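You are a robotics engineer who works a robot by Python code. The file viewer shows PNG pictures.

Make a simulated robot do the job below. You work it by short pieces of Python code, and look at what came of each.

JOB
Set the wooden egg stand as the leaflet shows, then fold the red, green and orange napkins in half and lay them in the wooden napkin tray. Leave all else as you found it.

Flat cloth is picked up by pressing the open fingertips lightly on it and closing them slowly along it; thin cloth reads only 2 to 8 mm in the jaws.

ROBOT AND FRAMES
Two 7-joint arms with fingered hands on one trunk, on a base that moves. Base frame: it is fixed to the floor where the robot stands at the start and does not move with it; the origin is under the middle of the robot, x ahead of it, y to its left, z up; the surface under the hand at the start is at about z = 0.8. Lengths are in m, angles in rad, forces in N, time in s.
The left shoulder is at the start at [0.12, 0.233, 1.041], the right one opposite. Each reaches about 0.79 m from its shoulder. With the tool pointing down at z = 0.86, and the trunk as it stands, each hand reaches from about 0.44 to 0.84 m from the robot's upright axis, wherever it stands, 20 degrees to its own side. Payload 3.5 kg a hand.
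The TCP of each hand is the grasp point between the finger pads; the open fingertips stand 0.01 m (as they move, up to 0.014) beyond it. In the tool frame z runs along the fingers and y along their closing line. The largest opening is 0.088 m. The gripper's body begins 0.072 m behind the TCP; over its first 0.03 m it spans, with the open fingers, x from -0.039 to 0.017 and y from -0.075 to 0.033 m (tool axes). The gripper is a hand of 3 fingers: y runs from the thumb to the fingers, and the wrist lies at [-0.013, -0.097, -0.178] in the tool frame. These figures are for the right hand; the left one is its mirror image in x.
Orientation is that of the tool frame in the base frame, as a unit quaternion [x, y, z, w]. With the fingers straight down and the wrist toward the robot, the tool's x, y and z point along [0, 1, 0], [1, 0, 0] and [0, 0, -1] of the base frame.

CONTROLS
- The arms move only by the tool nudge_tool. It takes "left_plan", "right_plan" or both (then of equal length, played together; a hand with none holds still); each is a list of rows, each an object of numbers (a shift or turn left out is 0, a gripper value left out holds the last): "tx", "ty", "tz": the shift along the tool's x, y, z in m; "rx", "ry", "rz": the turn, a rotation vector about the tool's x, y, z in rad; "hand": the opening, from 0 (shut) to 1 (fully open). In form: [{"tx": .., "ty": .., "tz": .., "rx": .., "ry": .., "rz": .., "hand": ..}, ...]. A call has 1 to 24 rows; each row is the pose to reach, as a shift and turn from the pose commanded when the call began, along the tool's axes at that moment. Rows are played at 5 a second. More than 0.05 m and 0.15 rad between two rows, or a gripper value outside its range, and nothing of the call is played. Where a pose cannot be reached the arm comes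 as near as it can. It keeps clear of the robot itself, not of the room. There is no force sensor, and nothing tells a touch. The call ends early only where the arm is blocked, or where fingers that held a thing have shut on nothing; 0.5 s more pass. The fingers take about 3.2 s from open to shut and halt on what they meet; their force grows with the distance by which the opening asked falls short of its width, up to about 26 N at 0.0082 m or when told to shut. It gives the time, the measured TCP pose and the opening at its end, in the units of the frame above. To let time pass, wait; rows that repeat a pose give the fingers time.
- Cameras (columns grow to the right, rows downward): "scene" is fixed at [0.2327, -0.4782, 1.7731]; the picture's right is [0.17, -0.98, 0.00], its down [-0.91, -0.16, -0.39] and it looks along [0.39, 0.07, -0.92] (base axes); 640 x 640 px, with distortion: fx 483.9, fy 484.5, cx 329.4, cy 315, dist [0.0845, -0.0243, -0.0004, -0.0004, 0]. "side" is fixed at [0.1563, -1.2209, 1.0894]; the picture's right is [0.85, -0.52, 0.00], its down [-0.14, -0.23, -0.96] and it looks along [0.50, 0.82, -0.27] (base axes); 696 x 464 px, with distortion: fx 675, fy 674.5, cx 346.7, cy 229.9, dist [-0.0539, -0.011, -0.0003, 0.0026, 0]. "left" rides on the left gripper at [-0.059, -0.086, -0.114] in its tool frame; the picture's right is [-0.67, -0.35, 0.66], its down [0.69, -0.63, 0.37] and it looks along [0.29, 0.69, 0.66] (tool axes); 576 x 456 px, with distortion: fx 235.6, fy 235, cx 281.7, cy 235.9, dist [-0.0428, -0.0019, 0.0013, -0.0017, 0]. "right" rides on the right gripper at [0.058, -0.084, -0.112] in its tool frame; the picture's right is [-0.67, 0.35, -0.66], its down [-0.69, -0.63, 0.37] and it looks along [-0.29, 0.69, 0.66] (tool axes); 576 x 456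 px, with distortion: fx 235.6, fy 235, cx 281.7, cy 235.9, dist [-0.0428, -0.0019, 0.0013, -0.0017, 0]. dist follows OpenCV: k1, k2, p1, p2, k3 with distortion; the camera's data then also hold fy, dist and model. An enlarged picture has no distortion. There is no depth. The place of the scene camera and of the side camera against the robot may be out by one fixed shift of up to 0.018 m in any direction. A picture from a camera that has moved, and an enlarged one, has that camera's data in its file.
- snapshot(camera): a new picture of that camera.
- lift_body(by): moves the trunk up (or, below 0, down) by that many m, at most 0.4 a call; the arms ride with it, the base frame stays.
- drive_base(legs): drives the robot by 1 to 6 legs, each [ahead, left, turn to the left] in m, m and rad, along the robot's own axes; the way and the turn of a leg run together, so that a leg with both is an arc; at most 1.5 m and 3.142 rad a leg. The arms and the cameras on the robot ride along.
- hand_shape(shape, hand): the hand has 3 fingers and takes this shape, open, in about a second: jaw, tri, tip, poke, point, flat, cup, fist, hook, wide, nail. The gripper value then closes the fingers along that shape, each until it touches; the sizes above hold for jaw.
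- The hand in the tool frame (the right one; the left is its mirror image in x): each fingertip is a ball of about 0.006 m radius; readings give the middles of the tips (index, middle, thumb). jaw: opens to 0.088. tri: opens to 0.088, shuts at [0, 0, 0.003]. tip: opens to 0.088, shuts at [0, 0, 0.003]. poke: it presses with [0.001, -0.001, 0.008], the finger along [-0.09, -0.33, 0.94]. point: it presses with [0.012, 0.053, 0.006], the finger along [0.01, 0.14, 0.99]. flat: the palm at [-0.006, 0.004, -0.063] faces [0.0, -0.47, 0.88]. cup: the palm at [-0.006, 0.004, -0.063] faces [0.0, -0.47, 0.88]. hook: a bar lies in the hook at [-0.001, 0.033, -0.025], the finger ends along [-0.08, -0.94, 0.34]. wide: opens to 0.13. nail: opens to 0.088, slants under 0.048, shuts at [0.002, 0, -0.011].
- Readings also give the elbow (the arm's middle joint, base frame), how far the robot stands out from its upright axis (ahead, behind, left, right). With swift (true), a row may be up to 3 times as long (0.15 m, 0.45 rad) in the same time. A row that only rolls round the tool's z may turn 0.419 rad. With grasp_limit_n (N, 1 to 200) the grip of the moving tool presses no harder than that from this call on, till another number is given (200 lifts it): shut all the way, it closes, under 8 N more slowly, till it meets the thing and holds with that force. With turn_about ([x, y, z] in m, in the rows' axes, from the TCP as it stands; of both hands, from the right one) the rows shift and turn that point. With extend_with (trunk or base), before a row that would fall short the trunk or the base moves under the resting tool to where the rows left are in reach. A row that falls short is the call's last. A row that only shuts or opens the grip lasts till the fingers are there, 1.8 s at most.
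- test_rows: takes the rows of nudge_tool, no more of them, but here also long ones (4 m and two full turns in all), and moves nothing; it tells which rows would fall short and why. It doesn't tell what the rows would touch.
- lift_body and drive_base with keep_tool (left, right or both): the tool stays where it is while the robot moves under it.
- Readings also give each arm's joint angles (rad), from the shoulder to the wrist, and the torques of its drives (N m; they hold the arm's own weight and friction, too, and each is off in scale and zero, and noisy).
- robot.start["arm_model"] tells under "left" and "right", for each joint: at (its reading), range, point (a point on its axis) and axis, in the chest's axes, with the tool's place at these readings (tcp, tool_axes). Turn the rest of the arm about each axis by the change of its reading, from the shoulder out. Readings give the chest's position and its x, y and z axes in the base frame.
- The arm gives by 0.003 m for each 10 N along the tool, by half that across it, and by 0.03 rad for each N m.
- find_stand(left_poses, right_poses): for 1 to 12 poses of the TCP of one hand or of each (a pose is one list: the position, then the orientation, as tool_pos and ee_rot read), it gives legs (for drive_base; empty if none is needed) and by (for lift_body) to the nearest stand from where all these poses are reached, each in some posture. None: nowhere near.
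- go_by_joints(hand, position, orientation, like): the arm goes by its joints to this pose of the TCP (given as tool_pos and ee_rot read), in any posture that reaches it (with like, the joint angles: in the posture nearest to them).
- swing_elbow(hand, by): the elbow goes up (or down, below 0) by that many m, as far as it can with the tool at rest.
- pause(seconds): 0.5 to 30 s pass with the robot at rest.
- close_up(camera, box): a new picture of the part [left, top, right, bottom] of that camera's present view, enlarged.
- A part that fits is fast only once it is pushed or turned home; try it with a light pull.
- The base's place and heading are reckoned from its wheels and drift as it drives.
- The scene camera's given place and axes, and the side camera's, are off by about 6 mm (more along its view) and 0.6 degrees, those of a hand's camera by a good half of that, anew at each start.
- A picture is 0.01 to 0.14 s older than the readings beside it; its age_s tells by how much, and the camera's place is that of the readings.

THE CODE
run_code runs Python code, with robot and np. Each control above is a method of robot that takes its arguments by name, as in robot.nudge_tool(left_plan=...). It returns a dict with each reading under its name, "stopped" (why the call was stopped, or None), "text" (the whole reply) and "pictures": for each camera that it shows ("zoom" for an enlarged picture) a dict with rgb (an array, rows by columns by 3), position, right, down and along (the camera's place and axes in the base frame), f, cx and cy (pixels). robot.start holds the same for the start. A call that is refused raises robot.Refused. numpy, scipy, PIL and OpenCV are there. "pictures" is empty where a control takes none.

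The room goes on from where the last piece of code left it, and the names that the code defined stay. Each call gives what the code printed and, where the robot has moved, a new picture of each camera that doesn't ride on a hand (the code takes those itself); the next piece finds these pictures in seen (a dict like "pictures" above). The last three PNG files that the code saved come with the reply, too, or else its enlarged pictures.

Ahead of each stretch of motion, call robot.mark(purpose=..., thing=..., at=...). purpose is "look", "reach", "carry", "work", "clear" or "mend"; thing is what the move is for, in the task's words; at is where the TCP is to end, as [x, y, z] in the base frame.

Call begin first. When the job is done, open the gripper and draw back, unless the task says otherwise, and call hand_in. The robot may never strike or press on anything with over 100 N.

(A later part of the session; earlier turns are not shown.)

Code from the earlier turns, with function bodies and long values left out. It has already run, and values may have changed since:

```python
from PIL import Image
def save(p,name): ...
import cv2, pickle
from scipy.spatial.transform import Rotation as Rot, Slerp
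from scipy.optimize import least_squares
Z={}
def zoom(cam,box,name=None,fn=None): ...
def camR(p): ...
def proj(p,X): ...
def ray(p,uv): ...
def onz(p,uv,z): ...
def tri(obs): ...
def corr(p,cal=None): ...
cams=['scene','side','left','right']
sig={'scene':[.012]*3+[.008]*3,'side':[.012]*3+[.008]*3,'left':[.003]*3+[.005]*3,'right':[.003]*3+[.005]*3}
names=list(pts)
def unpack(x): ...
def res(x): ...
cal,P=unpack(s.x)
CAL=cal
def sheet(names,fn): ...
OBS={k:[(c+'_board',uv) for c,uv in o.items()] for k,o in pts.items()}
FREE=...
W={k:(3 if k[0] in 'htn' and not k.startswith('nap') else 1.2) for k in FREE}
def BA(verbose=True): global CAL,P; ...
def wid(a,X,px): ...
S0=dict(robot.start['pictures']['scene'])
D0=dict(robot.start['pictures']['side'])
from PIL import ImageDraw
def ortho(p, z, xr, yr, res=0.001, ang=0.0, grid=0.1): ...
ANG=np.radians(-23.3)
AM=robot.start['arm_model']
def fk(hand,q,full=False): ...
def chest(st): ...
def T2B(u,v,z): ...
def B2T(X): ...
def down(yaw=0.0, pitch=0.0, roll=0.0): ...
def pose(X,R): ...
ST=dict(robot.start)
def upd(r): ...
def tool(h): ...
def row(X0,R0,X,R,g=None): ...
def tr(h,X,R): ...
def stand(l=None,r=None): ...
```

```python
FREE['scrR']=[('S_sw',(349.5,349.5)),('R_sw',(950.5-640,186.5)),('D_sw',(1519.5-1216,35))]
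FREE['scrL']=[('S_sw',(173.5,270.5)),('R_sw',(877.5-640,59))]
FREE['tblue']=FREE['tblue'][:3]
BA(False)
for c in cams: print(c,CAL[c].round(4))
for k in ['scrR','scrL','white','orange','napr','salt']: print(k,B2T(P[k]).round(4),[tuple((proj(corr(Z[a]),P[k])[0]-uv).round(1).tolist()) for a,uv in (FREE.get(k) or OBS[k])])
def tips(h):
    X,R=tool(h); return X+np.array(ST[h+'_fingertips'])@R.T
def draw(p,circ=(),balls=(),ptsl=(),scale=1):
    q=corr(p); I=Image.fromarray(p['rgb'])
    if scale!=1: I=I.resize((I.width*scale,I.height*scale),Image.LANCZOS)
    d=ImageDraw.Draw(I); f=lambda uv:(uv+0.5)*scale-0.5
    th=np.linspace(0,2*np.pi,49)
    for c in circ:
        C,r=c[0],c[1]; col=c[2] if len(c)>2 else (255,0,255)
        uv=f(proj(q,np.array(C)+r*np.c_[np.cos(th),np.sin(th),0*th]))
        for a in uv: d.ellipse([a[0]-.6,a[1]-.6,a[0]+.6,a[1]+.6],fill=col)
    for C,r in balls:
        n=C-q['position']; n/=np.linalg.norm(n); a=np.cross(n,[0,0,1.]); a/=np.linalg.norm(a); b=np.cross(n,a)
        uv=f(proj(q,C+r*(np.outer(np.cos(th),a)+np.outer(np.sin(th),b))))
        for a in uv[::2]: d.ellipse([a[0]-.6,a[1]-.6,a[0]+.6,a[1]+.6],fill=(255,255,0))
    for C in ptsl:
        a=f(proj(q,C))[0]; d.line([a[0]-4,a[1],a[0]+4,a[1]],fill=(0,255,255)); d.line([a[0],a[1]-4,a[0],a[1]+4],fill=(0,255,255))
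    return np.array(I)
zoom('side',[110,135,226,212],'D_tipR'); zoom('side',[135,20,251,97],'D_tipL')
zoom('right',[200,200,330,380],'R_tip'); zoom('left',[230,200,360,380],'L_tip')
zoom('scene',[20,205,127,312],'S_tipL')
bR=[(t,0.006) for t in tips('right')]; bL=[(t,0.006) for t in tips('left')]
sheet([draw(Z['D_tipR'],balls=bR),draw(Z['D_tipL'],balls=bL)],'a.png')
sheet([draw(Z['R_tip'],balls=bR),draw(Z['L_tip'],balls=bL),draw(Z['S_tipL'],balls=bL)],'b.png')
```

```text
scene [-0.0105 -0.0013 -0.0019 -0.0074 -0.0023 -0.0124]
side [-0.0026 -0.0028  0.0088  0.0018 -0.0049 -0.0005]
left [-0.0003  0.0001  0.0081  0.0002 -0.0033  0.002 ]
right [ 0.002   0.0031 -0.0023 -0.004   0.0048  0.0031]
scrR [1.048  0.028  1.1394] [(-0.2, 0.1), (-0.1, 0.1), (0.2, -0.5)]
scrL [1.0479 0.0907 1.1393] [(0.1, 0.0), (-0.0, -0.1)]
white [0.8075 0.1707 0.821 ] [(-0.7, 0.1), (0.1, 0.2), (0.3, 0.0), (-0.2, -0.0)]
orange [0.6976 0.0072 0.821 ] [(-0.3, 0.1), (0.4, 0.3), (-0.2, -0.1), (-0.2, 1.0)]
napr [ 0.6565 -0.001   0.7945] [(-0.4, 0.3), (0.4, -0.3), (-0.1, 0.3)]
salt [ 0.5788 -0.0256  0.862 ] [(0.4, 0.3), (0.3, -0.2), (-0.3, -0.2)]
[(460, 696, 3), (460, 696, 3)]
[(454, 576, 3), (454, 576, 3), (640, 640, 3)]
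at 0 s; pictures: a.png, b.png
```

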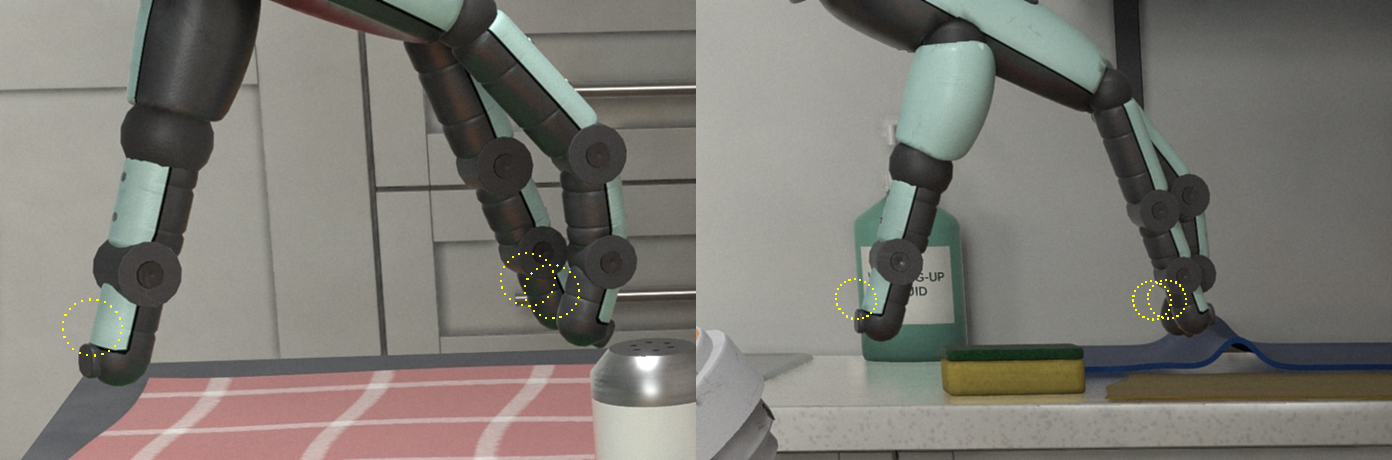

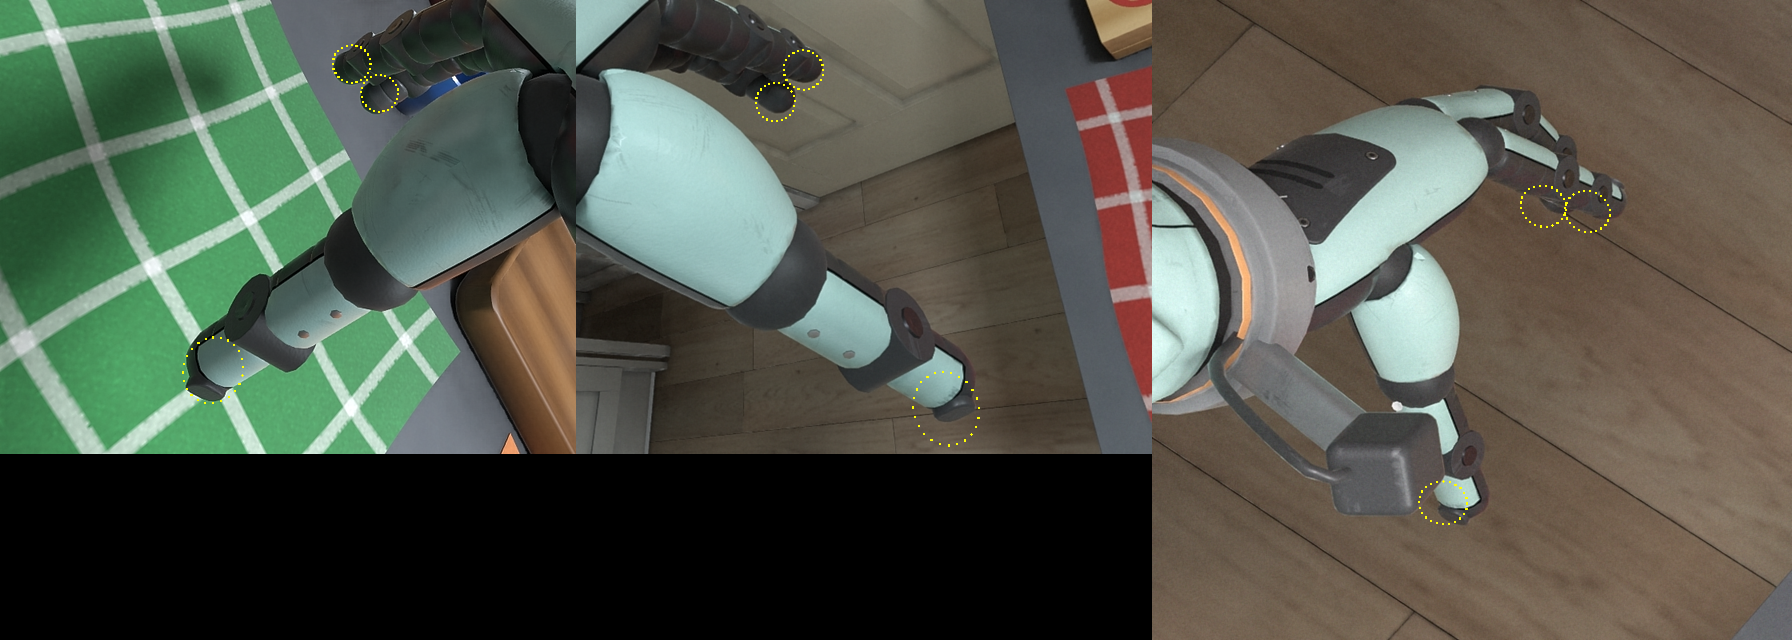

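```python
tR=tips('right'); tL=tips('left')
KNOWN=[('D_tipR',tR[2],(122,357),3),('D_tipR',tR[1],(584,319),3),('D_tipR',tR[0],(549,303),4),
('D_tipL',tL[2],(187,321),3),('D_tipL',tL[0],(487,316),3),
('R_tip',tR[0],(351,65),2),('R_tip',tR[1],(379,94),2),('R_tip',tR[2],(215,368),4),
('L_tip',tL[0],(228,65),2),('L_tip',tL[1],(199,97),2),('L_tip',tL[2],(365,388),4),
('S_tipL',tL[2],(312,497),4),('S_tipL',tL[0],(452,198),4)]
def BA(verbose=True):
    global CAL,P
    fn=list(FREE); n=len(names)
    def unpack(x):
        cal={c:x[6*i:6*i+6] for i,c in enumerate(cams)}
        P={k:np.r_[x[25+2*i:27+2*i],x[24]] for i,k in enumerate(names)}
        for i,k in enumerate(fn): P[k]=x[25+2*n+3*i:28+2*n+3*i]
        return cal,P
    used=set(a for o in list(OBS.values())+list(FREE.values()) for a,_ in o)|set(k[0] for k in KNOWN)
    def res(x):
        cal,P=unpack(x); r=[]
        Q={a:corr(Z[a],cal) for a in used}
        for k,o in list(OBS.items())+list(FREE.items()):
            for a,uv in o: r+=list((proj(Q[a],P[k])[0]-uv)/W.get(k,0.8))
        for a,X,uv,w in KNOWN: r+=list((proj(Q[a],X)[0]-uv)/w)
        for c in cams: r+=list(cal[c]/sig[c])
        return np.array(r)
    x0=np.r_[np.concatenate([CAL[c] for c in cams]),P['red'][2],np.concatenate([P[k][:2] for k in names]),np.concatenate([tri([(corr(Z[a]),np.array(uv)) for a,uv in FREE[k]])[0] for k in fn])]
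    s=least_squares(res,x0,x_scale=0.001,loss='soft_l1')
    CAL,P=unpack(s.x)
    print(np.std(s.fun[:-24]))
    for c in cams: print(c,CAL[c].round(4))
    if verbose:
        for k in P: print(k,B2T(P[k]).round(4),[tuple((proj(corr(Z[a]),P[k])[0]-uv).round(1).tolist()) for a,uv in (FREE.get(k) or OBS[k])])
        print([(a,(proj(corr(Z[a]),X)[0]-uv).round(1).tolist()) for a,X,uv,w in KNOWN])
    cov=np.linalg.inv(s.jac.T@s.jac); print(np.sqrt(np.diag(cov))[24:31])
BA()
```

```text
0.7389304734078873
scene [-0.0152 -0.0006 -0.0034 -0.0049 -0.0032 -0.0134]
side [-0.0102 -0.0088  0.0125  0.002  -0.0051 -0.0018]
left [-0.0005  0.0019  0.0027 -0.0008 -0.0049  0.002 ]
right [ 0.0021  0.0024 -0.0091 -0.0032  0.0042  0.0024]
white [0.7996 0.1678 0.8277] [(-0.9, 0.1), (0.1, 0.2), (0.4, 0.0), (-0.3, -0.1)]
black [0.7994 0.093  0.8277] [(-0.5, 0.3), (-0.1, 0.5), (0.1, 0.0), (-0.0, 0.4)]
yellow [0.7991 0.0175 0.8277] [(-0.7, 0.4), (0.4, 0.2), (0.3, 0.7)]
sred [0.7436 0.1803 0.8277] [(0.4, 0.3), (-0.2, -0.4), (-0.0, 0.6), (0.7, -0.4)]
sgreen [0.7434 0.1224 0.8277] [(0.1, 0.0), (-0.2, -0.4), (-0.0, 0.3), (0.3, 0.1)]
sblue [0.7433 0.0642 0.8277] [(0.7, 0.2), (-0.6, -0.4), (-0.3, 0.3), (0.9, 0.1)]
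sorange [0.743  0.0063 0.8277] [(0.6, -0.2), (-0.2, -0.4), (-0.1, -0.5)]
red [0.6916 0.1802 0.8277] [(-0.8, 0.8), (1.2, 0.7), (-0.2, -0.2), (-0.4, 1.1)]
green [0.6908 0.1221 0.8277] [(-0.6, -0.2), (0.9, -0.0), (0.4, 0.1), (-0.7, -0.7)]
blue [0.6908 0.0642 0.8277] [(-0.2, -0.5), (0.7, -0.3), (-0.5, 0.5), (0.0, 0.6)]
orange [0.6905 0.0061 0.8277] [(-0.1, 0.2), (0.5, 0.2), (-0.3, -0.2), (-0.1, 1.0)]
c_bl [0.8376 0.2124 0.8277] [(-0.3, -0.7), (-0.5, 0.4), (0.3, -0.2), (-0.3, -0.8)]
c_br [ 0.8363 -0.027   0.8277] [(1.7, -0.5), (0.4, -0.6), (-1.0, -0.9)]
c_fr [ 0.6566 -0.0272  0.8277] [(3.7, 1.6), (-0.8, -0.4), (-0.3, -0.6)]
c_fl [0.658  0.2124 0.8277] [(0.9, 0.6), (-0.1, -1.1), (0.4, -0.4), (0.2, 0.8)]
salt [ 0.5725 -0.0265  0.8685] [(0.7, 0.6), (0.3, 0.0), (-0.2, -0.5)]
pepper [ 0.7    -0.2407  0.8682] [(-0.2, 0.4), (0.7, -0.9), (-0.2, 0.5)]
cgreen [0.9287 0.0331 0.8519] [(1.0, 0.3), (-0.9, 1.3), (1.2, -0.8), (-0.7, -0.1)]
pot [ 0.9759 -0.0522  0.8459] [(0.2, 0.1), (-0.1, -0.3)]
cred [ 0.827  -0.1214  0.8523] [(0.8, -0.8), (-0.1, -0.1), (-1.0, 0.3)]
corange [ 0.7499 -0.082   0.8523] [(-0.5, -0.7), (0.0, 0.2), (1.2, 0.2), (-0.5, 0.5)]
cblue [ 0.7224 -0.1671  0.8526] [(0.3, -0.6), (-0.5, 0.2)]
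knob [ 0.9971 -0.1315  0.824 ] [(-0.2, -0.1), (0.1, 0.3)]
hblue [0.9042 0.1104 0.8308] [(-0.5, -1.1), (0.9, -1.3), (-3.1, 0.5)]
hred [0.9146 0.1529 0.8311] [(-0.5, -1.4), (1.8, -0.7), (-1.8, 0.2)]
horange [0.9254 0.1959 0.831 ] [(-0.9, -1.2), (1.6, -0.7), (-1.2, 0.5)]
hgreen [0.9352 0.2382 0.8316] [(-1.6, -1.1), (1.7, -0.9), (-0.5, 1.1)]
tblue [0.9027 0.1115 0.9264] [(2.9, 4.7), (-4.9, 0.7), (1.7, -1.5)]
nblue [0.9045 0.1107 0.8822] [(-0.4, -0.0), (1.6, 1.5), (-0.2, 0.2), (1.2, -1.6)]
napg [ 0.6539 -0.0588  0.8013] [(0.1, -0.2), (0.5, -1.0), (-1.3, 0.9)]
napr [ 0.6497 -0.0021  0.8014] [(-0.4, 0.2), (0.4, -0.3), (-0.1, 0.4)]
bb [ 0.6569 -0.0265  0.8025] [(0.7, 1.0), (1.2, -1.2), (-2.4, 0.0)]
scrR [1.0388 0.0265 1.1434] [(-0.0, 0.1), (-0.2, 0.1), (0.1, -0.5)]
scrL [1.0387 0.0887 1.1433] [(0.1, 0.0), (-0.1, -0.1)]
[('D_tipR', [-0.5, -1.1]), ('D_tipR', [-2.6, -1.0]), ('D_tipR', [7.9, 2.5]), ('D_tipL', [-7.2, -4.3]), ('D_tipL', [3.9, -0.2]), ('R_tip', [-0.7, 1.7]), ('R_tip', [-1.6, 1.0]), ('R_tip', [4.1, -10.3]), ('L_tip', [-0.1, 0.4]), ('L_tip', [1.6, -0.3]), ('L_tip', [-0.7, -3.9]), ('S_tipL', [-5.1, -2.7]), ('S_tipL', [-2.5, 5.3])]
[0.00066162 0.0013048  0.00077616 0.00118179 0.00073566 0.00122199
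 0.00078557]
at 0 s; pictures: none, as the robot has not moved
```

```python
GW=0.088
GC={'left':1.0,'right':1.0}
def dense(Xs,Rs,gs,blend):
    # polyline with rounded corners; s is the waypoint index
    Xs=[np.array(x,float) for x in Xs]; n=len(Xs); pts_=[Xs[0]]; ss=[0.]
    def lin(a,b,sa,sb):
        for t in np.linspace(0,1,21)[1:]: pts_.append(a+(b-a)*t); ss.append(sa+(sb-sa)*t)
    for i in range(1,n-1):
        la=np.linalg.norm(Xs[i]-Xs[i-1])+1e-9; lb=np.linalg.norm(Xs[i+1]-Xs[i])+1e-9
        b=blend[i-1] if np.ndim(blend) else blend
        fa=min(b/la,0.5); fb=min(b/lb,0.5)
        A=Xs[i]+(Xs[i-1]-Xs[i])*fa; B=Xs[i]+(Xs[i+1]-Xs[i])*fb
        lin(pts_[-1],A,ss[-1],i-fa)
        for t in np.linspace(0,1,21)[1:]:
            pts_.append((1-t)**2*A+2*t*(1-t)*Xs[i]+t*t*B); ss.append((1-t)**2*(i-fa)+2*t*(1-t)*i+t*t*(i+fb))
    lin(pts_[-1],Xs[-1],ss[-1],n-1)
    return np.array(pts_),np.clip(np.array(ss),0,n-1)
def traj(h,wps,step=0.035,blend=0.03,N=None,ease=0.6,start=None):
    X0,R0=tool(h) if start is None else start
    Xs=[X0];Rs=[R0];gs=[GC[h]]
    for w in wps:
        Xs.append(w[0]); Rs.append(w[1] if len(w)>1 and w[1] is not None else Rs[-1]); gs.append(w[2]/GW if len(w)>2 and w[2] is not None else gs[-1])
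    Pp,ss=dense(Xs,Rs,gs,blend); sl=Slerp(np.arange(len(Rs)),Rot.from_matrix(np.array(Rs)))
    rr=sl(ss); da=(rr[:-1].inv()*rr[1:]).magnitude()
    c=np.r_[0,np.cumsum(np.maximum(np.linalg.norm(np.diff(Pp,axis=0),axis=1)/step,da/0.11)+1e-9)]
    if N is None: N=int(min(24,max(1,np.ceil(c[-1]*(1+ease*0.5)))))
    t=np.arange(1,N+1)/N; e=(1-ease)*t+ease*(3*t*t-2*t**3); cc=e*c[-1]
    out=[]
    for a in cc:
        s=np.interp(a,c,ss); X=np.array([np.interp(a,c,Pp[:,k]) for k in range(3)])
        out.append((X,sl([s]).as_matrix()[0],float(np.interp(s,np.arange(len(gs)),gs))))
    return out
def rows(h,tj):
    X0,R0=tool(h); return [row(X0,R0,X,R,min(1,max(0,g))) for X,R,g in tj]
def rep(hs=('right',)):
    for h in hs:
        X,R=tool(h); print(h,'uvz',B2T(X).round(4),'yaw %.1f'%np.degrees(np.arctan2(R[1,1],R[0,1])-ANG),'tilt',B2T(R[:,2]).round(3),'w',ST[h+'_gripper_width'],'q',np.round(ST[h+'_joint angles'],2),'elbow',B2T(ST[h+'_elbow']).round(3))
    print('stopped',ST['stopped'],'t',ST['t'])
def play(tjs,test=True,**kw):
    plans={h+'_plan':rows(h,tj) for h,tj in tjs.items()}
    if test:
        t=robot.test_rows(**plans)['text']
        if not t.startswith('every row'): print(t); raise RuntimeError('not in reach')
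    r=upd(robot.nudge_tool(**plans,**kw))
    for h,tj in tjs.items(): GC[h]=min(1,max(0,tj[-1][2]))
    rep(tuple(tjs))
    if r['stopped']: print(r['text'])
    return r
def go(h,wps,step=0.035,blend=0.03,N=None,ease=0.6,**kw): return play({h:traj(h,wps,step,blend,N,ease)},**kw)
def mark(p,thing,X): robot.mark(purpose=p,thing=thing,at=[float(a) for a in X])
def tcp_for(C,R,z,off=(-0.002,0,0)):
    X=np.array([C[0],C[1],z])-R@np.array(off); X[2]=z; return X
def zat(cam,X,half,name=None):
    # enlarged picture round a point
    p=robot.snapshot(camera=cam)['pictures'][cam]; p['cam']=cam
    uv=proj(corr(p),X)[0]; H,Wd=p['rgb'].shape[:2]; hx=half; hy=half*H/Wd
    cx=np.clip(uv[0],hx,Wd-hx); cy=np.clip(uv[1],hy,H-hy)
    z=zoom(cam,[cx-hx,cy-hy,cx+hx,cy+hy],name)
    z['tool']={h:tool(h) for h in ('left','right')}
    return z
Rs_=down(np.radians(23.3))
Xg=tcp_for(P['salt'],Rs_,0.855)
mark('reach','salt shaker',Xg)
go('right',[(Xg+[0,0,0.04],Rs_,0.056)])
zat('right',P['salt']-[0,0,0.03],90,'R1_salt'); zoom('right',[170,20,400,202],'R1_board'); zat('side',P['salt'],58,'D1_salt')
sc=[(P['salt'],0.0105),(P['salt']-[0,0,0.0675],0.016)]
rings={'white':.0225,'black':.0225,'yellow':.0275,'red':.0235,'green':.0235,'blue':.0235,'orange':.0235,'sred':.012,'sgreen':.012,'sblue':.012,'sorange':.012}
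bR=[(t,0.006) for t in tips('right')]
sheet([draw(Z['R1_salt'],sc,bR),draw(Z['R1_board'],[(P[k],r) for k,r in rings.items()]),draw(Z['D1_salt'],sc,bR)],'a.png')
```

```text
right uvz [ 0.5706 -0.0248  0.8972] yaw 23.3 tilt [-0.003 -0.001 -1.   ] w 0.0562 q [-0.42  2.37  0.69  2.15  1.54 -0.9   1.58] elbow [ 0.386 -0.316  1.203]
stopped None t 2.6
[(454, 576, 3), (454, 576, 3), (460, 696, 3)]
at 3 s; pictures: scene, side, a.png
```

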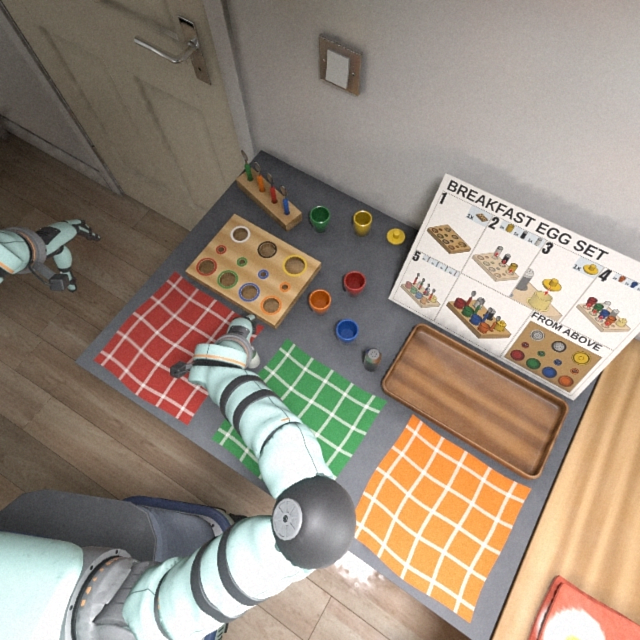

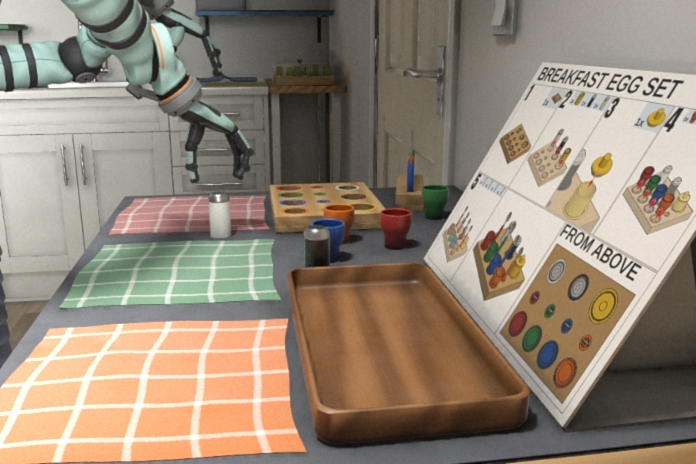

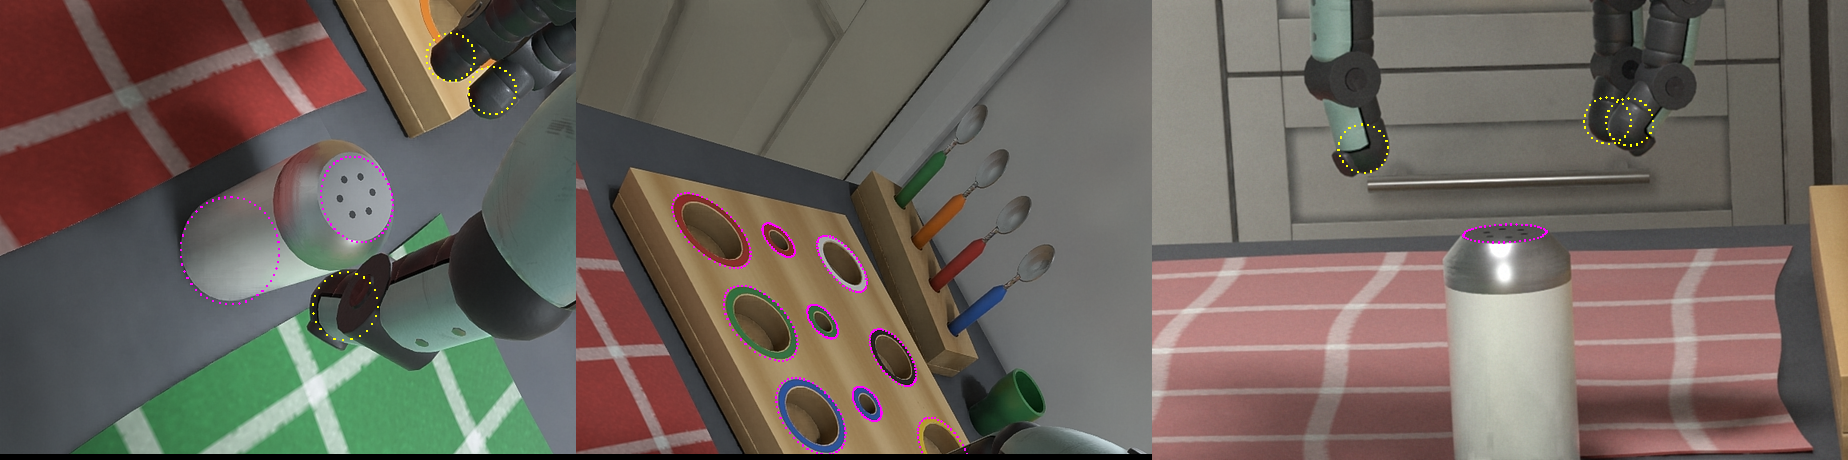

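```python
def grab(h,X,R,g_open,lift,force=10,step=0.02,nclose=1,lstep=0.02):
    tj=traj(h,[(X,R,g_open)],step=step)
    tj+=[(X,R,0.0)]*nclose
    r=play({h:tj},grasp_limit_n=force)
    return r
grab('right',Xg,Rs_,0.05,0)
print(ST['right_fingertips'])
zat('right',P['salt']-[0,0,0.03],90,'R2_salt'); zat('side',P['salt']-[0,0,0.02],58,'D2_salt')
bR=[(t,0.006) for t in tips('right')]
sheet([draw(Z['R2_salt'],sc,bR),draw(Z['D2_salt'],sc,bR)],'a.png')
```

```text
right uvz [ 0.5714 -0.0243  0.8545] yaw 23.3 tilt [ 0.  0. -1.] w 0.0255 q [-0.58  2.41  0.71  2.15  1.34 -0.85  1.72] elbow [ 0.402 -0.305  1.189]
stopped None t 5.3
[[0.0061, 0.0167, 0.0037], [-0.0095, 0.0169, 0.0032], [0.0002, -0.0208, 0.0027]]
[(454, 576, 3), (460, 696, 3)]
at 5 s; pictures: scene, side, a.png
```

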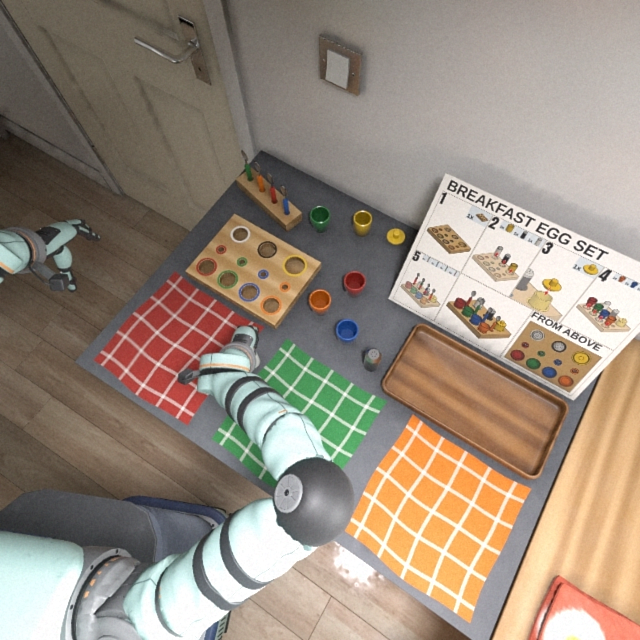

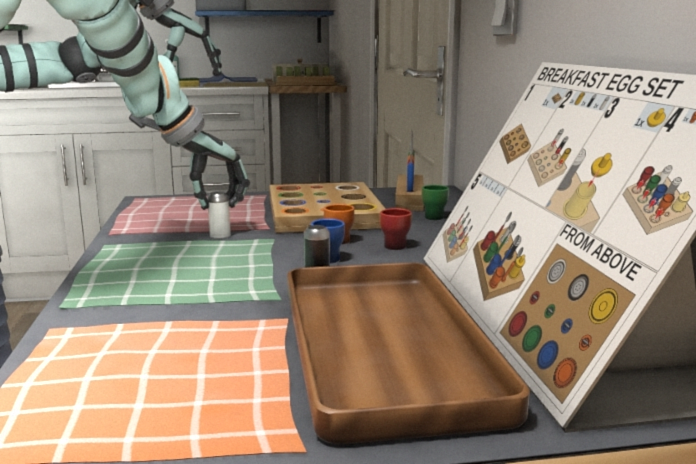

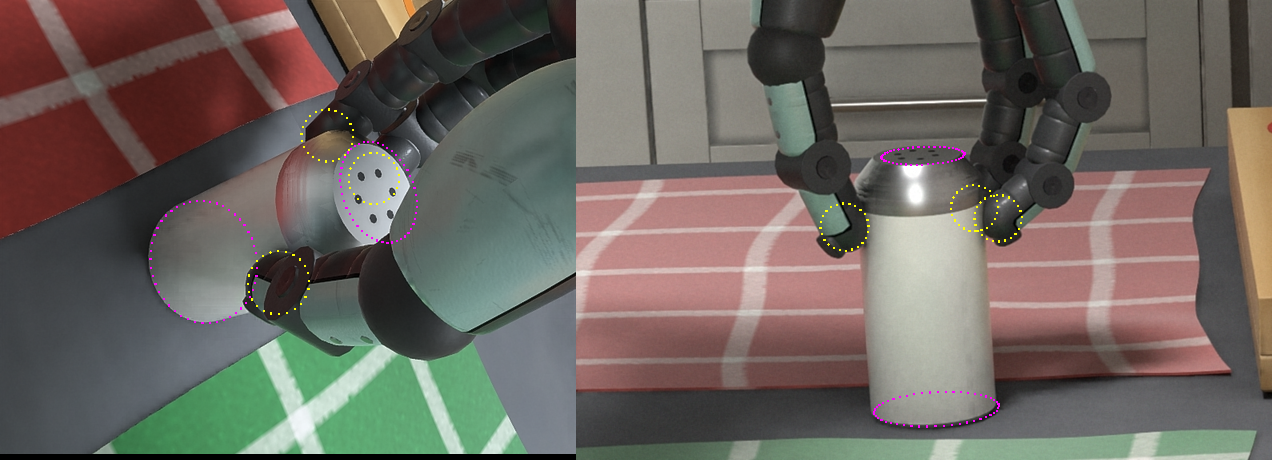

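```python
X,R=tool('right'); GR={'X':X.copy(),'R':R.copy()}
Xp=tcp_for(P['white'],Rs_,0.8545+0.026+0.008)
mark('carry','salt shaker',Xp)
go('right',[(X+[0,0,0.04],R),(X+[0.04,0.01,0.055],R)],step=0.03)
r=upd(robot.drive_base(legs=[[0.131,0.055,0.0]])); print(r['text']); rep(('right','left'))
```

```text
right uvz [6.045e-01 8.000e-04 9.101e-01] yaw 23.5 tilt [ 0.003  0.003 -1.   ] w 0.0251 q [-0.54  2.45  0.82  1.97  1.65 -0.9   1.46] elbow [ 0.401 -0.291  1.2  ]
stopped None t 6.6
t: 8.5
left_tool_pos: [0.7088, 0.078, 1.037]
left_ee_rot: [0.708, 0.706, 0.001, -0.001]
left_gripper_width: 0.0878
left_shape: jaw
left_fingertips: [[-0.0052, 0.0493, 0.0026], [0.0089, 0.0495, 0.0035], [0.0002, -0.0495, 0.0006]]
left_joint angles: [1.803, 0.583, -0.695, 1.648, 1.97, -2.574, 2.168]
left_joint torques: [16.92, 4.58, 4.66, 2.34, -0.2, 0.06, 0.23]
left_elbow: [0.553, 0.326, 1.061]
right_tool_pos: [0.6879, -0.1831, 0.9102]
right_ee_rot: [0.707, 0.707, 0.002, 0.001]
right_gripper_width: 0.0251
right_shape: jaw
right_fingertips: [[0.0049, 0.017, 0.0039], [-0.0095, 0.0169, 0.0032], [0.0002, -0.0208, 0.0027]]
right_joint angles: [-0.538, 2.45, 0.815, 1.976, 1.644, -0.897, 1.468]
right_joint torques: [6.42, 0.87, 3.21, -2.47, -0.41, 0.16, 0.0]
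right_elbow: [0.385, -0.37, 1.2]
trunk travel left (down, up): [-0.121, 0.333]
robot x, y, heading: [0.1329, 0.059, -0.002]
stands out: [0.64, 0.26, 0.34, 0.5]
chest position: [0.1946, 0.0553, 1.0342]
chest axes: [[0.9565, -0.0012, -0.2917], [0.0015, 1.0, 0.0009], [0.2917, -0.0013, 0.9565]]
right uvz [0.7042 0.1039 0.9102] yaw 23.3 tilt [ 0.003  0.003 -1.   ] w 0.0251 q [-0.54  2.45  0.82  1.98  1.64 -0.9   1.47] elbow [ 0.5   -0.188  1.2  ]
left uvz [0.6201 0.352  1.037 ] yaw 23.1 tilt [-0.001  0.003 -1.   ] w 0.0878 q [ 1.8   0.58 -0.7   1.65  1.97 -2.57  2.17] elbow [0.379 0.518 1.061]
stopped None t 8.5
at 9 s; pictures: scene, side
```

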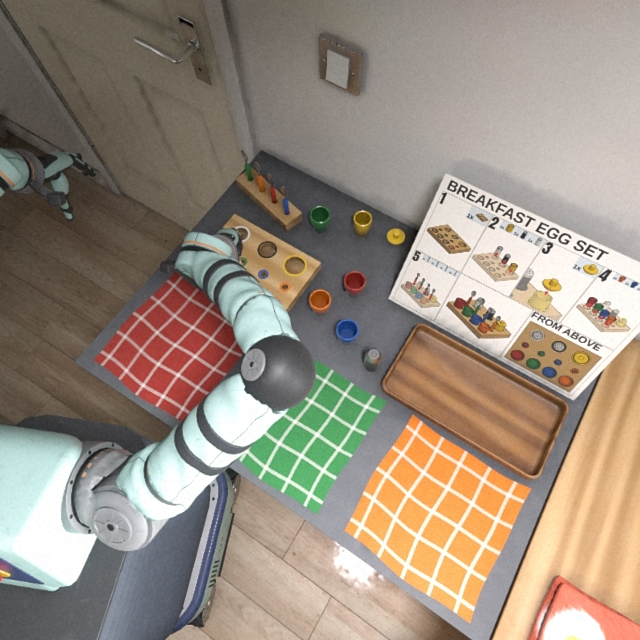

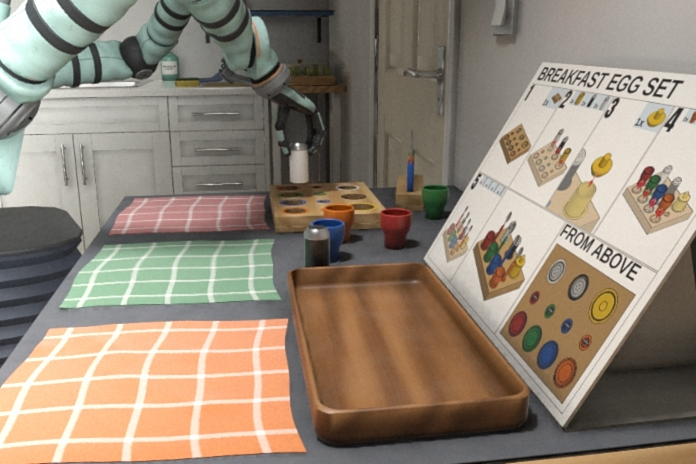

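```python
from scipy.optimize import minimize
DRIFT=np.eye(4)   # reported -> true
def tool(h):
    X=np.array(ST[h+'_tool_pos']); R=Rot.from_quat(ST[h+'_ee_rot']).as_matrix()
    return DRIFT[:3,:3]@X+DRIFT[:3,3], DRIFT[:3,:3]@R
def moved(p,T):
    q=dict(p); q['position']=T[:3,:3]@p['position']+T[:3,3]
    for k in('right','down','along'): q[k]=T[:3,:3]@p[k]
    return q
def zoom(cam,box,name=None,fn=None):
    p=robot.close_up(camera=cam,box=[int(b) for b in box])['pictures']['zoom']; p['cam']=cam
    if cam in('left','right'): p=moved(p,DRIFT)
    if name: Z[name]=p
    if fn: save(p,fn)
    return p
def snap(cam):
    p=robot.snapshot(camera=cam)['pictures'][cam]; p['cam']=cam
    return moved(p,DRIFT) if cam in('left','right') else p
def zat(cam,X,half,name=None):
    p=snap(cam); uv=proj(corr(p),X)[0]; H,Wd=p['rgb'].shape[:2]; hx=half; hy=half*H/Wd
    cx=np.clip(uv[0],hx,Wd-hx); cy=np.clip(uv[1],hy,H-hy)
    return zoom(cam,[cx-hx,cy-hy,cx+hx,cy+hy],name)
def grads(p,s=1.0):
    key='_g%.1f'%s
    if key not in p:
        im=np.sqrt(p['rgb'].astype(np.float32)+4)
        im=cv2.GaussianBlur(im,(0,0),s)
        p[key]=np.concatenate([cv2.Sobel(im,cv2.CV_32F,1,0),cv2.Sobel(im,cv2.CV_32F,0,1)],2)*s
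    return p[key]
TH=np.linspace(0,2*np.pi,72,endpoint=False)
def circ(C,r,th=TH,A=np.eye(3)): 
    X=np.array(C)+r*np.c_[np.cos(th),np.sin(th),0*th]@A.T; T=np.c_[-np.sin(th),np.cos(th),0*th]@A.T
    return X,T
def escore(p,q,X,T,s=1.0,cap=6.0):
    uv=proj(q,X); t=proj(q,X+1e-4*T)-uv; t/=np.linalg.norm(t,axis=1)[:,None]+1e-12
    g=cv2.remap(grads(p,s)[...,:3],uv[None,:,0].astype(np.float32),uv[None,:,1].astype(np.float32),cv2.INTER_CUBIC)[0]
    h=cv2.remap(grads(p,s)[...,3:],uv[None,:,0].astype(np.float32),uv[None,:,1].astype(np.float32),cv2.INTER_CUBIC)[0]
    m=np.linalg.norm(g*(-t[:,1:2])+h*t[:,0:1],axis=1)
    return np.sum(m/(1+m/cap/2))
def maxi(f,x0,scale,grid=None):
    x0=np.array(x0,float); scale=np.array(scale,float)*np.ones(len(x0))
    if grid:
        best=None
        for a in grid:
            for b in grid:
                x=x0.copy(); x[0]+=a; x[1]+=b; v=f(x,2.0)
                if best is None or v>best[0]: best=(v,x)
        x0=best[1]
    for s,k in((2.0,1),(1.0,.4)):
        sim=np.vstack([np.zeros(len(x0)),np.eye(len(x0))*k])
        r=minimize(lambda y:-f(x0+y*scale,s),np.zeros(len(x0)),method='Nelder-Mead',options=dict(initial_simplex=sim,xatol=.01,fatol=.01,maxfev=1500)); x0=x0+r.x*scale
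    return x0
# refine the rings in the first scene picture
q=corr(Z['S_board']); RG={}
for k,r0 in rings.items():
    x=maxi(lambda x,s:escore(Z['S_board'],q,*circ([x[0],x[1],P[k][2]],x[2]),s),[P[k][0],P[k][1],r0-0.0003],0.0003)
    RG[k]=(np.r_[x[:2],P[k][2]],x[2]); print(k,B2T(RG[k][0]).round(4),x[2].round(4))
zat('right',P['sblue'],150,'R3_board'); zat('side',tool('right')[0],58,'D3')
bR=[(t,0.006) for t in tips('right')]
sheet([draw(Z['R3_board'],list(RG.values()),bR,scale=2),draw(Z['D3'],list(RG.values()),bR)],'a.png')
```

```text
white [0.7998 0.1684 0.8277] 0.0223
black [0.7996 0.0932 0.8277] 0.0221
yellow [0.7994 0.018  0.8277] 0.0271
red [0.6915 0.1806 0.8277] 0.0227
green [0.6913 0.1225 0.8277] 0.0226
blue [0.6912 0.0643 0.8277] 0.0226
orange [0.691  0.0062 0.8277] 0.0227
sred [0.7436 0.1805 0.8277] 0.0118
sgreen [0.7435 0.1224 0.8277] 0.0117
sblue [0.7433 0.0642 0.8277] 0.0117
sorange [0.7432 0.0061 0.8277] 0.0117
[(908, 1152, 3), (460, 696, 3)]
at 9 s; pictures: a.png
```

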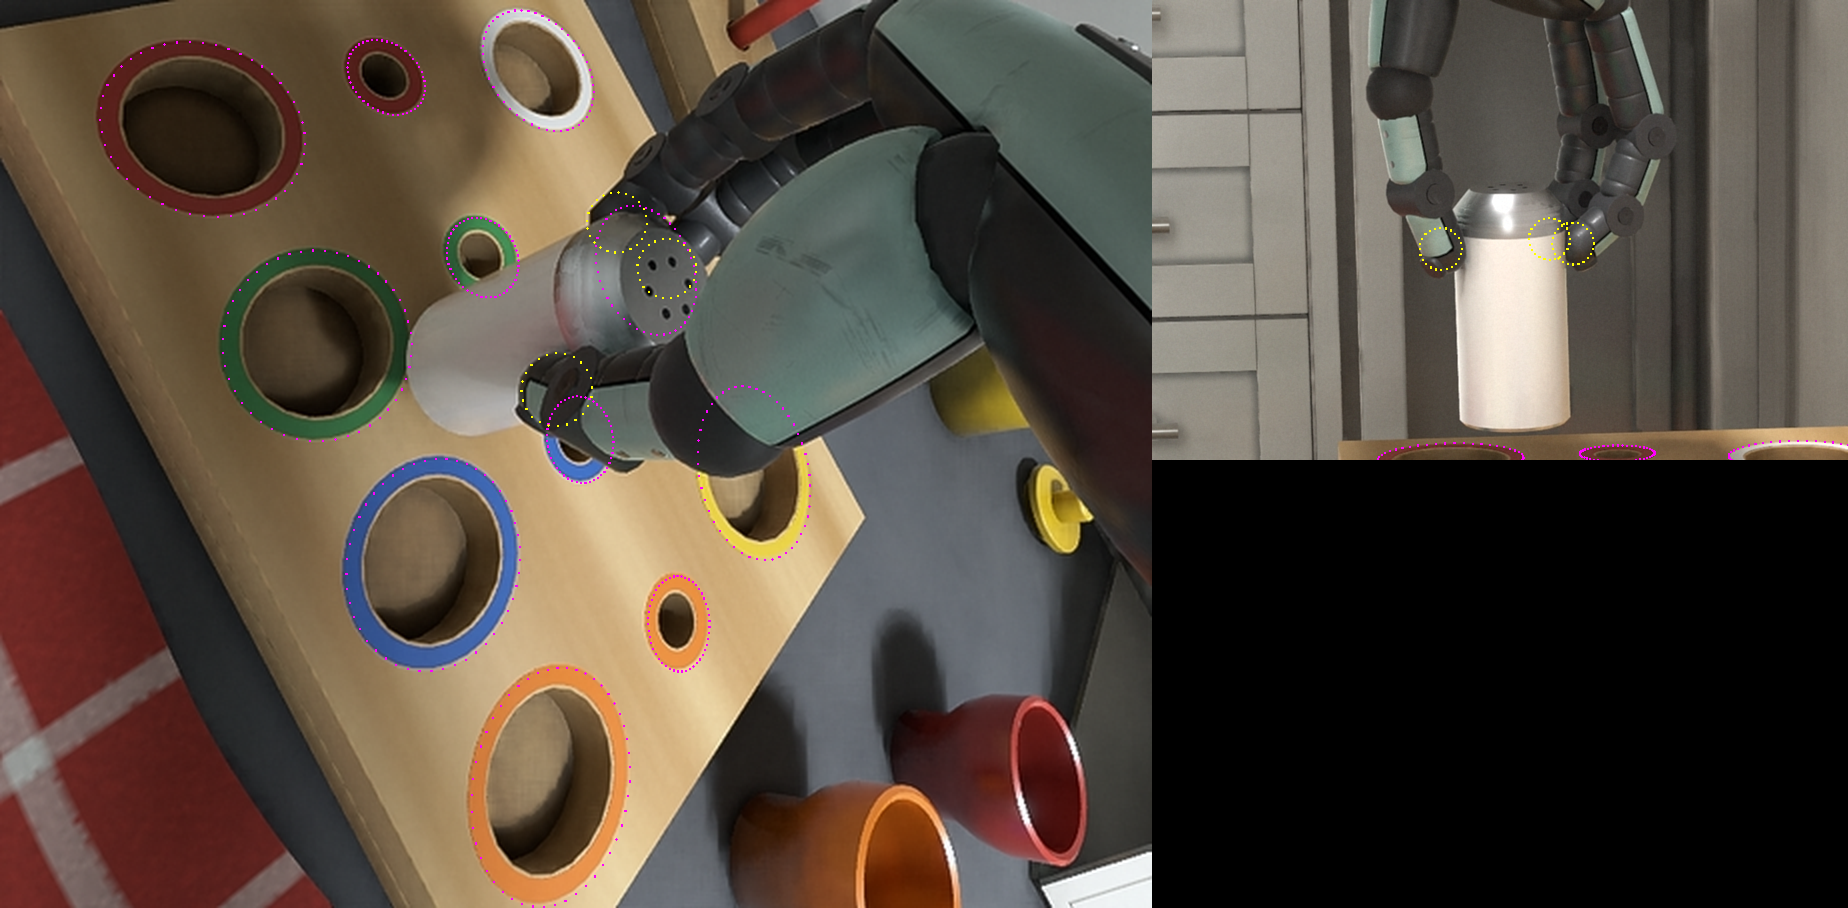

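```python
ZB=0.8277; ZT=0.801
def reg(p,ks,grid=(-.002,-.001,0,.001,.002),dof=2):
    q=corr(p)
    def f(x,s):
        d=np.r_[x,np.zeros(3-len(x))]
        return sum(escore(p,q,*circ(RG[k][0]+d,RG[k][1]),s) for k in ks)
    x=maxi(f,np.zeros(dof),0.0003,grid); d=np.r_[x,np.zeros(3-len(x))]
    T=np.eye(4); T[:3,3]=-d
    return moved(p,T),d
def regside(p,ks):
    q=corr(p)
    f=lambda x,s: sum(escore(p,q,*circ(RG[k][0]+x[0]*q['right']+x[1]*q['down'],RG[k][1]),s) for k in ks)
    x=maxi(f,[0,0],0.0002); d=x[0]*q['right']+x[1]*q['down']
    T=np.eye(4); T[:3,3]=-d
    return moved(p,T),d
def axisR(tilt): return Rot.from_rotvec([-tilt[1],tilt[0],0]).as_matrix()
def sil(q,C,tilt,r,h0,h1,sides=(1,-1),n=20):
    A=axisR(tilt); a=A[:,2]; w=q['position']-C; w=w-a*(w@a); d=np.linalg.norm(w); w/=d; b=np.cross(a,w)
    c=r/d; s=np.sqrt(1-c*c); Xs=[]
    for sg in sides: Xs.append(C+r*(c*w+sg*s*b)+np.outer(np.linspace(h0,h1,n),a))
    X=np.vstack(Xs); return X,np.tile(a,(len(X),1))
def neararc(q,C,tilt,r,span=80,n=30):
    A=axisR(tilt); w=A.T@(q['position']-C); t0=np.arctan2(w[1],w[0])
    return circ(C,r,t0+np.radians(np.linspace(-span,span,n)),A)
def cylmodel(q,C,tilt,r,h1):
    a=sil(q,C,tilt,r,0.001,h1); b=neararc(q,C,tilt,r)
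    return np.vstack([a[0],b[0]]),np.vstack([a[1],b[1]])
def fitcyl(ps,C0,r,h1,tilt0=(0,0),grid=(-.002,-.001,0,.001,.002),freez=True):
    qs=[corr(p) for p in ps]
    def f(x,s): return sum(escore(p,q,*cylmodel(q,np.r_[x[:2],x[2] if freez else C0[2]],x[3:5],r,h1),s) for p,q in zip(ps,qs))
    x=maxi(f,np.r_[C0,tilt0],[.0003,.0003,.0003,.01,.01],grid)
    if not freez: x[2]=C0[2]
    return x[:3],x[3:5]
def dots(im,p,X,col=(255,0,0),scale=1):
    I=Image.fromarray(im); d=ImageDraw.Draw(I)
    for a in (proj(corr(p),X)+0.5)*scale-0.5: d.ellipse([a[0]-.7,a[1]-.7,a[0]+.7,a[1]+.7],fill=col)
    return np.array(I)
def check(hole,C0,r,h1,ks=None,sideks=None,half=75,useside=True,freez=True,fn='a.png'):
    H=RG[hole][0]
    a=zat('right',(H+C0)/2+[0,0,0.008],half); b=zat('side',(H+C0)/2+[0,0,0.015],58)
    a,da=reg(a,ks or [hole]); b,db=regside(b,sideks or [hole])
    C,t=fitcyl([a,b] if useside else [a],C0,r,h1,freez=freez)
    print('cam shifts',B2T(da).round(4),B2T(db).round(4))
    print('foot-hole uvz',B2T(C-H).round(4),'tilt deg',np.degrees(B2T(np.r_[t,0])[:2]).round(1))
    ims=[dots(draw(p,list(RG.values())),p,cylmodel(corr(p),C,t,r,h1)[0]) for p in (a,b)]
    sheet(ims,fn); Z['ca'],Z['cb']=a,b
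    return C,t
def held(C_at_grasp):
    X,R=tool('right'); return X+R@GR['R'].T@(C_at_grasp-GR['X'])
Xp=tcp_for(RG['white'][0],Rs_,0.8545+0.0267+0.007)
go('right',[(Xp+[-0.01,0,0.018],Rs_),(Xp,Rs_)],step=0.03)
C,t=check('white',held(np.r_[P['salt'][:2],ZT]),0.016,0.035)
```

```text
right hand would fall short: row 4, 5, 6 (row 4: joint 1, 2 at its end (1 is at the shoulder); short by 0.013 m and 0.0 rad; another posture of the arm reaches the last pose; with extend_with the robot looks for a place from which the rows are in reach)
right fingertips at the last pose, as now bent (base frame): [[0.819, -0.154, 0.884], [0.819, -0.168, 0.885], [0.781, -0.159, 0.886]]
Traceback (most recent call last):
  File "code23", line 52, in <module>
    go('right',[(Xp+[-0.01,0,0.018],Rs_),(Xp,Rs_)],step=0.03)
    ~~^^^^^^^^^^^^^^^^^^^^^^^^^^^^^^^^^^^^^^^^^^^^^^^^^^^^^^^
  File "code19", line 50, in go
    def go(h,wps,step=0.035,blend=0.03,N=None,ease=0.6,**kw): return play({h:traj(h,wps,step,blend,N,ease)},**kw)
                                                                     ~~~~^^^^^^^^^^^^^^^^^^^^^^^^^^^^^^^^^^^^^^^^
  File "code19", line 44, in play
    if not t.startswith('every row'): print(t); raise RuntimeError('not in reach')
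                                                ^^^^^^^^^^^^^^^^^^^^^^^^^^^^^^^^^^
RuntimeError: not in reach
at 9 s; pictures: scene, side
```

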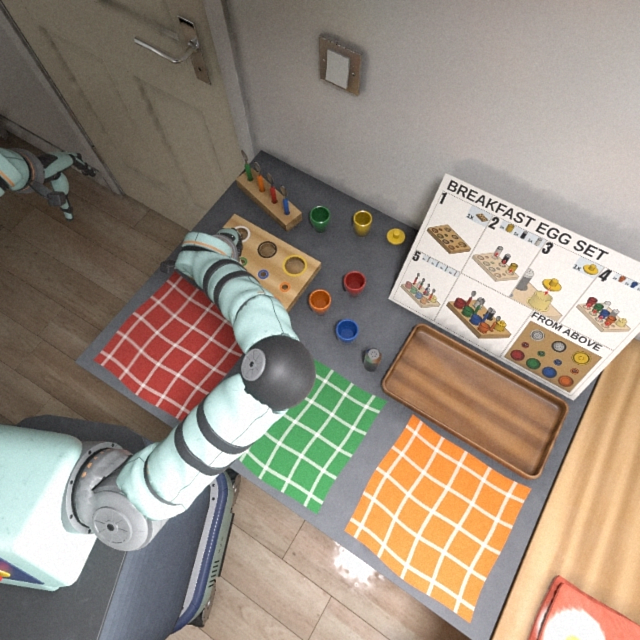

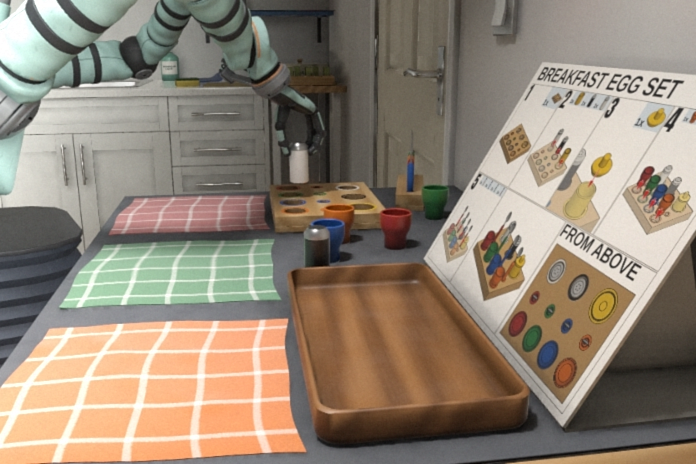

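```python
def chestT(dz=0.0):
    cp,cR=chest(ST); U,_,Vt=np.linalg.svd(cR); cR=U@Vt
    cp=DRIFT[:3,:3]@cp+DRIFT[:3,3]; cR=DRIFT[:3,:3]@cR
    if dz:
        cp=cp+cR[:,0]*[1,1,0]*(-0.5*dz)+[0,0,dz]; cR=cR@Rot.from_euler('y',-dz*1.2).as_matrix()
    return cp,cR
def ik(h,X,R,q0,ch=None,w=0.02,margin=0.05,qref=None):
    cp,cR=ch or chestT(); lim=np.array(AM[h]['range']); lo,hi=lim[:,0]+margin,lim[:,1]-margin
    Xc=cR.T@(X-cp); Rc=cR.T@R; qref=np.array(q0 if qref is None else qref)
    def f(q):
        p,Rr=fk(h,q); return np.r_[(p-Xc)*10,Rot.from_matrix(Rr@Rc.T).as_rotvec()*2,w*(q-qref)]
    s=least_squares(f,np.clip(q0,lo+1e-3,hi-1e-3),bounds=(lo,hi),max_nfev=60)
    el=cp+cR@fk(h,s.x,True)[2][3]
    return s.x,np.linalg.norm(s.fun[:3])/10,np.linalg.norm(s.fun[3:6])/2,el
rng=np.random.default_rng(0)
def allik(h,X,R,ch=None,n=30):
    lim=np.array(AM[h]['range']); out=[]
    for i in range(n):
        q,e,a,el=ik(h,X,R,rng.uniform(lim[:,0],lim[:,1]),ch,w=0.002)
        if e<0.002 and a<0.01: out.append((q,el))
    return sorted(out,key=lambda a:(a[0][0]>0.5,a[1][2]))
for q,el in allik('right',Xp,Rs_,n=40): print(q.round(2),B2T(el).round(2))
```

```text
[ 1.19  0.19  0.25  1.57  0.84 -2.28  0.86] [0.53 0.03 0.86]
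[ 1.22  0.11  0.34  1.57  0.73 -2.28  0.76] [0.52 0.05 0.86]
[ 1.17  0.37  0.06  1.57  1.04 -2.24  1.03] [ 0.55 -0.01  0.87]
[ 1.17  0.48 -0.05  1.57  1.14 -2.19  1.1 ] [ 0.56 -0.04  0.88]
[ 1.36 -0.14  0.69  1.58  1.96  2.15  2.04] [0.49 0.12 0.89]
[ 1.18  0.57 -0.15  1.57  1.21 -2.13  1.15] [ 0.57 -0.06  0.89]
[ 1.19  0.65 -0.25  1.57  1.26 -2.06  1.19] [ 0.58 -0.07  0.91]
[ 1.3   0.89 -0.57  1.58  1.4  -1.81  1.27] [ 0.59 -0.12  0.96]
[ 1.33  0.93 -0.64  1.58 -2.81  1.76 -2.94] [ 0.59 -0.12  0.97]
[ 1.43  1.02 -0.82  1.59  1.46 -1.62  1.3 ] [ 0.6  -0.13  1.  ]
[ 1.51  1.07 -0.96  1.59  1.49 -1.53  1.31] [ 0.6  -0.14  1.02]
[ 1.53  1.08 -1.    1.59  1.5  -1.5   1.32] [ 0.6  -0.14  1.03]
[ 1.54  1.09 -1.02  1.59  1.5  -1.49  1.32] [ 0.6  -0.14  1.03]
[ 1.65  1.13 -1.19  1.59 -2.4   1.39 -2.6 ] [ 0.59 -0.14  1.06]
[ 1.85  1.16 -1.49  1.6  -2.24  1.21 -2.48] [ 0.59 -0.14  1.1 ]
[ 2.36 -0.23  2.29  1.59  1.57  1.11  1.82] [0.44 0.2  1.12]
[ 2.08  1.15 -1.83  1.6  -2.07  1.01 -2.36] [ 0.58 -0.12  1.14]
[ 2.43 -0.17  2.41  1.58 -1.07 -1.   -0.78] [0.45 0.19 1.14]
[ 2.48 -0.1   2.52  1.58 -1.16 -0.91 -0.83] [0.45 0.18 1.16]
[ 2.2   1.11 -2.02  1.59 -1.96  0.89 -2.29] [ 0.58 -0.11  1.16]
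[ 2.48  0.92 -2.52  1.58 -1.59  0.53 -2.19] [ 0.55 -0.06  1.22]
at 9 s; pictures: none, as the robot has not moved
```

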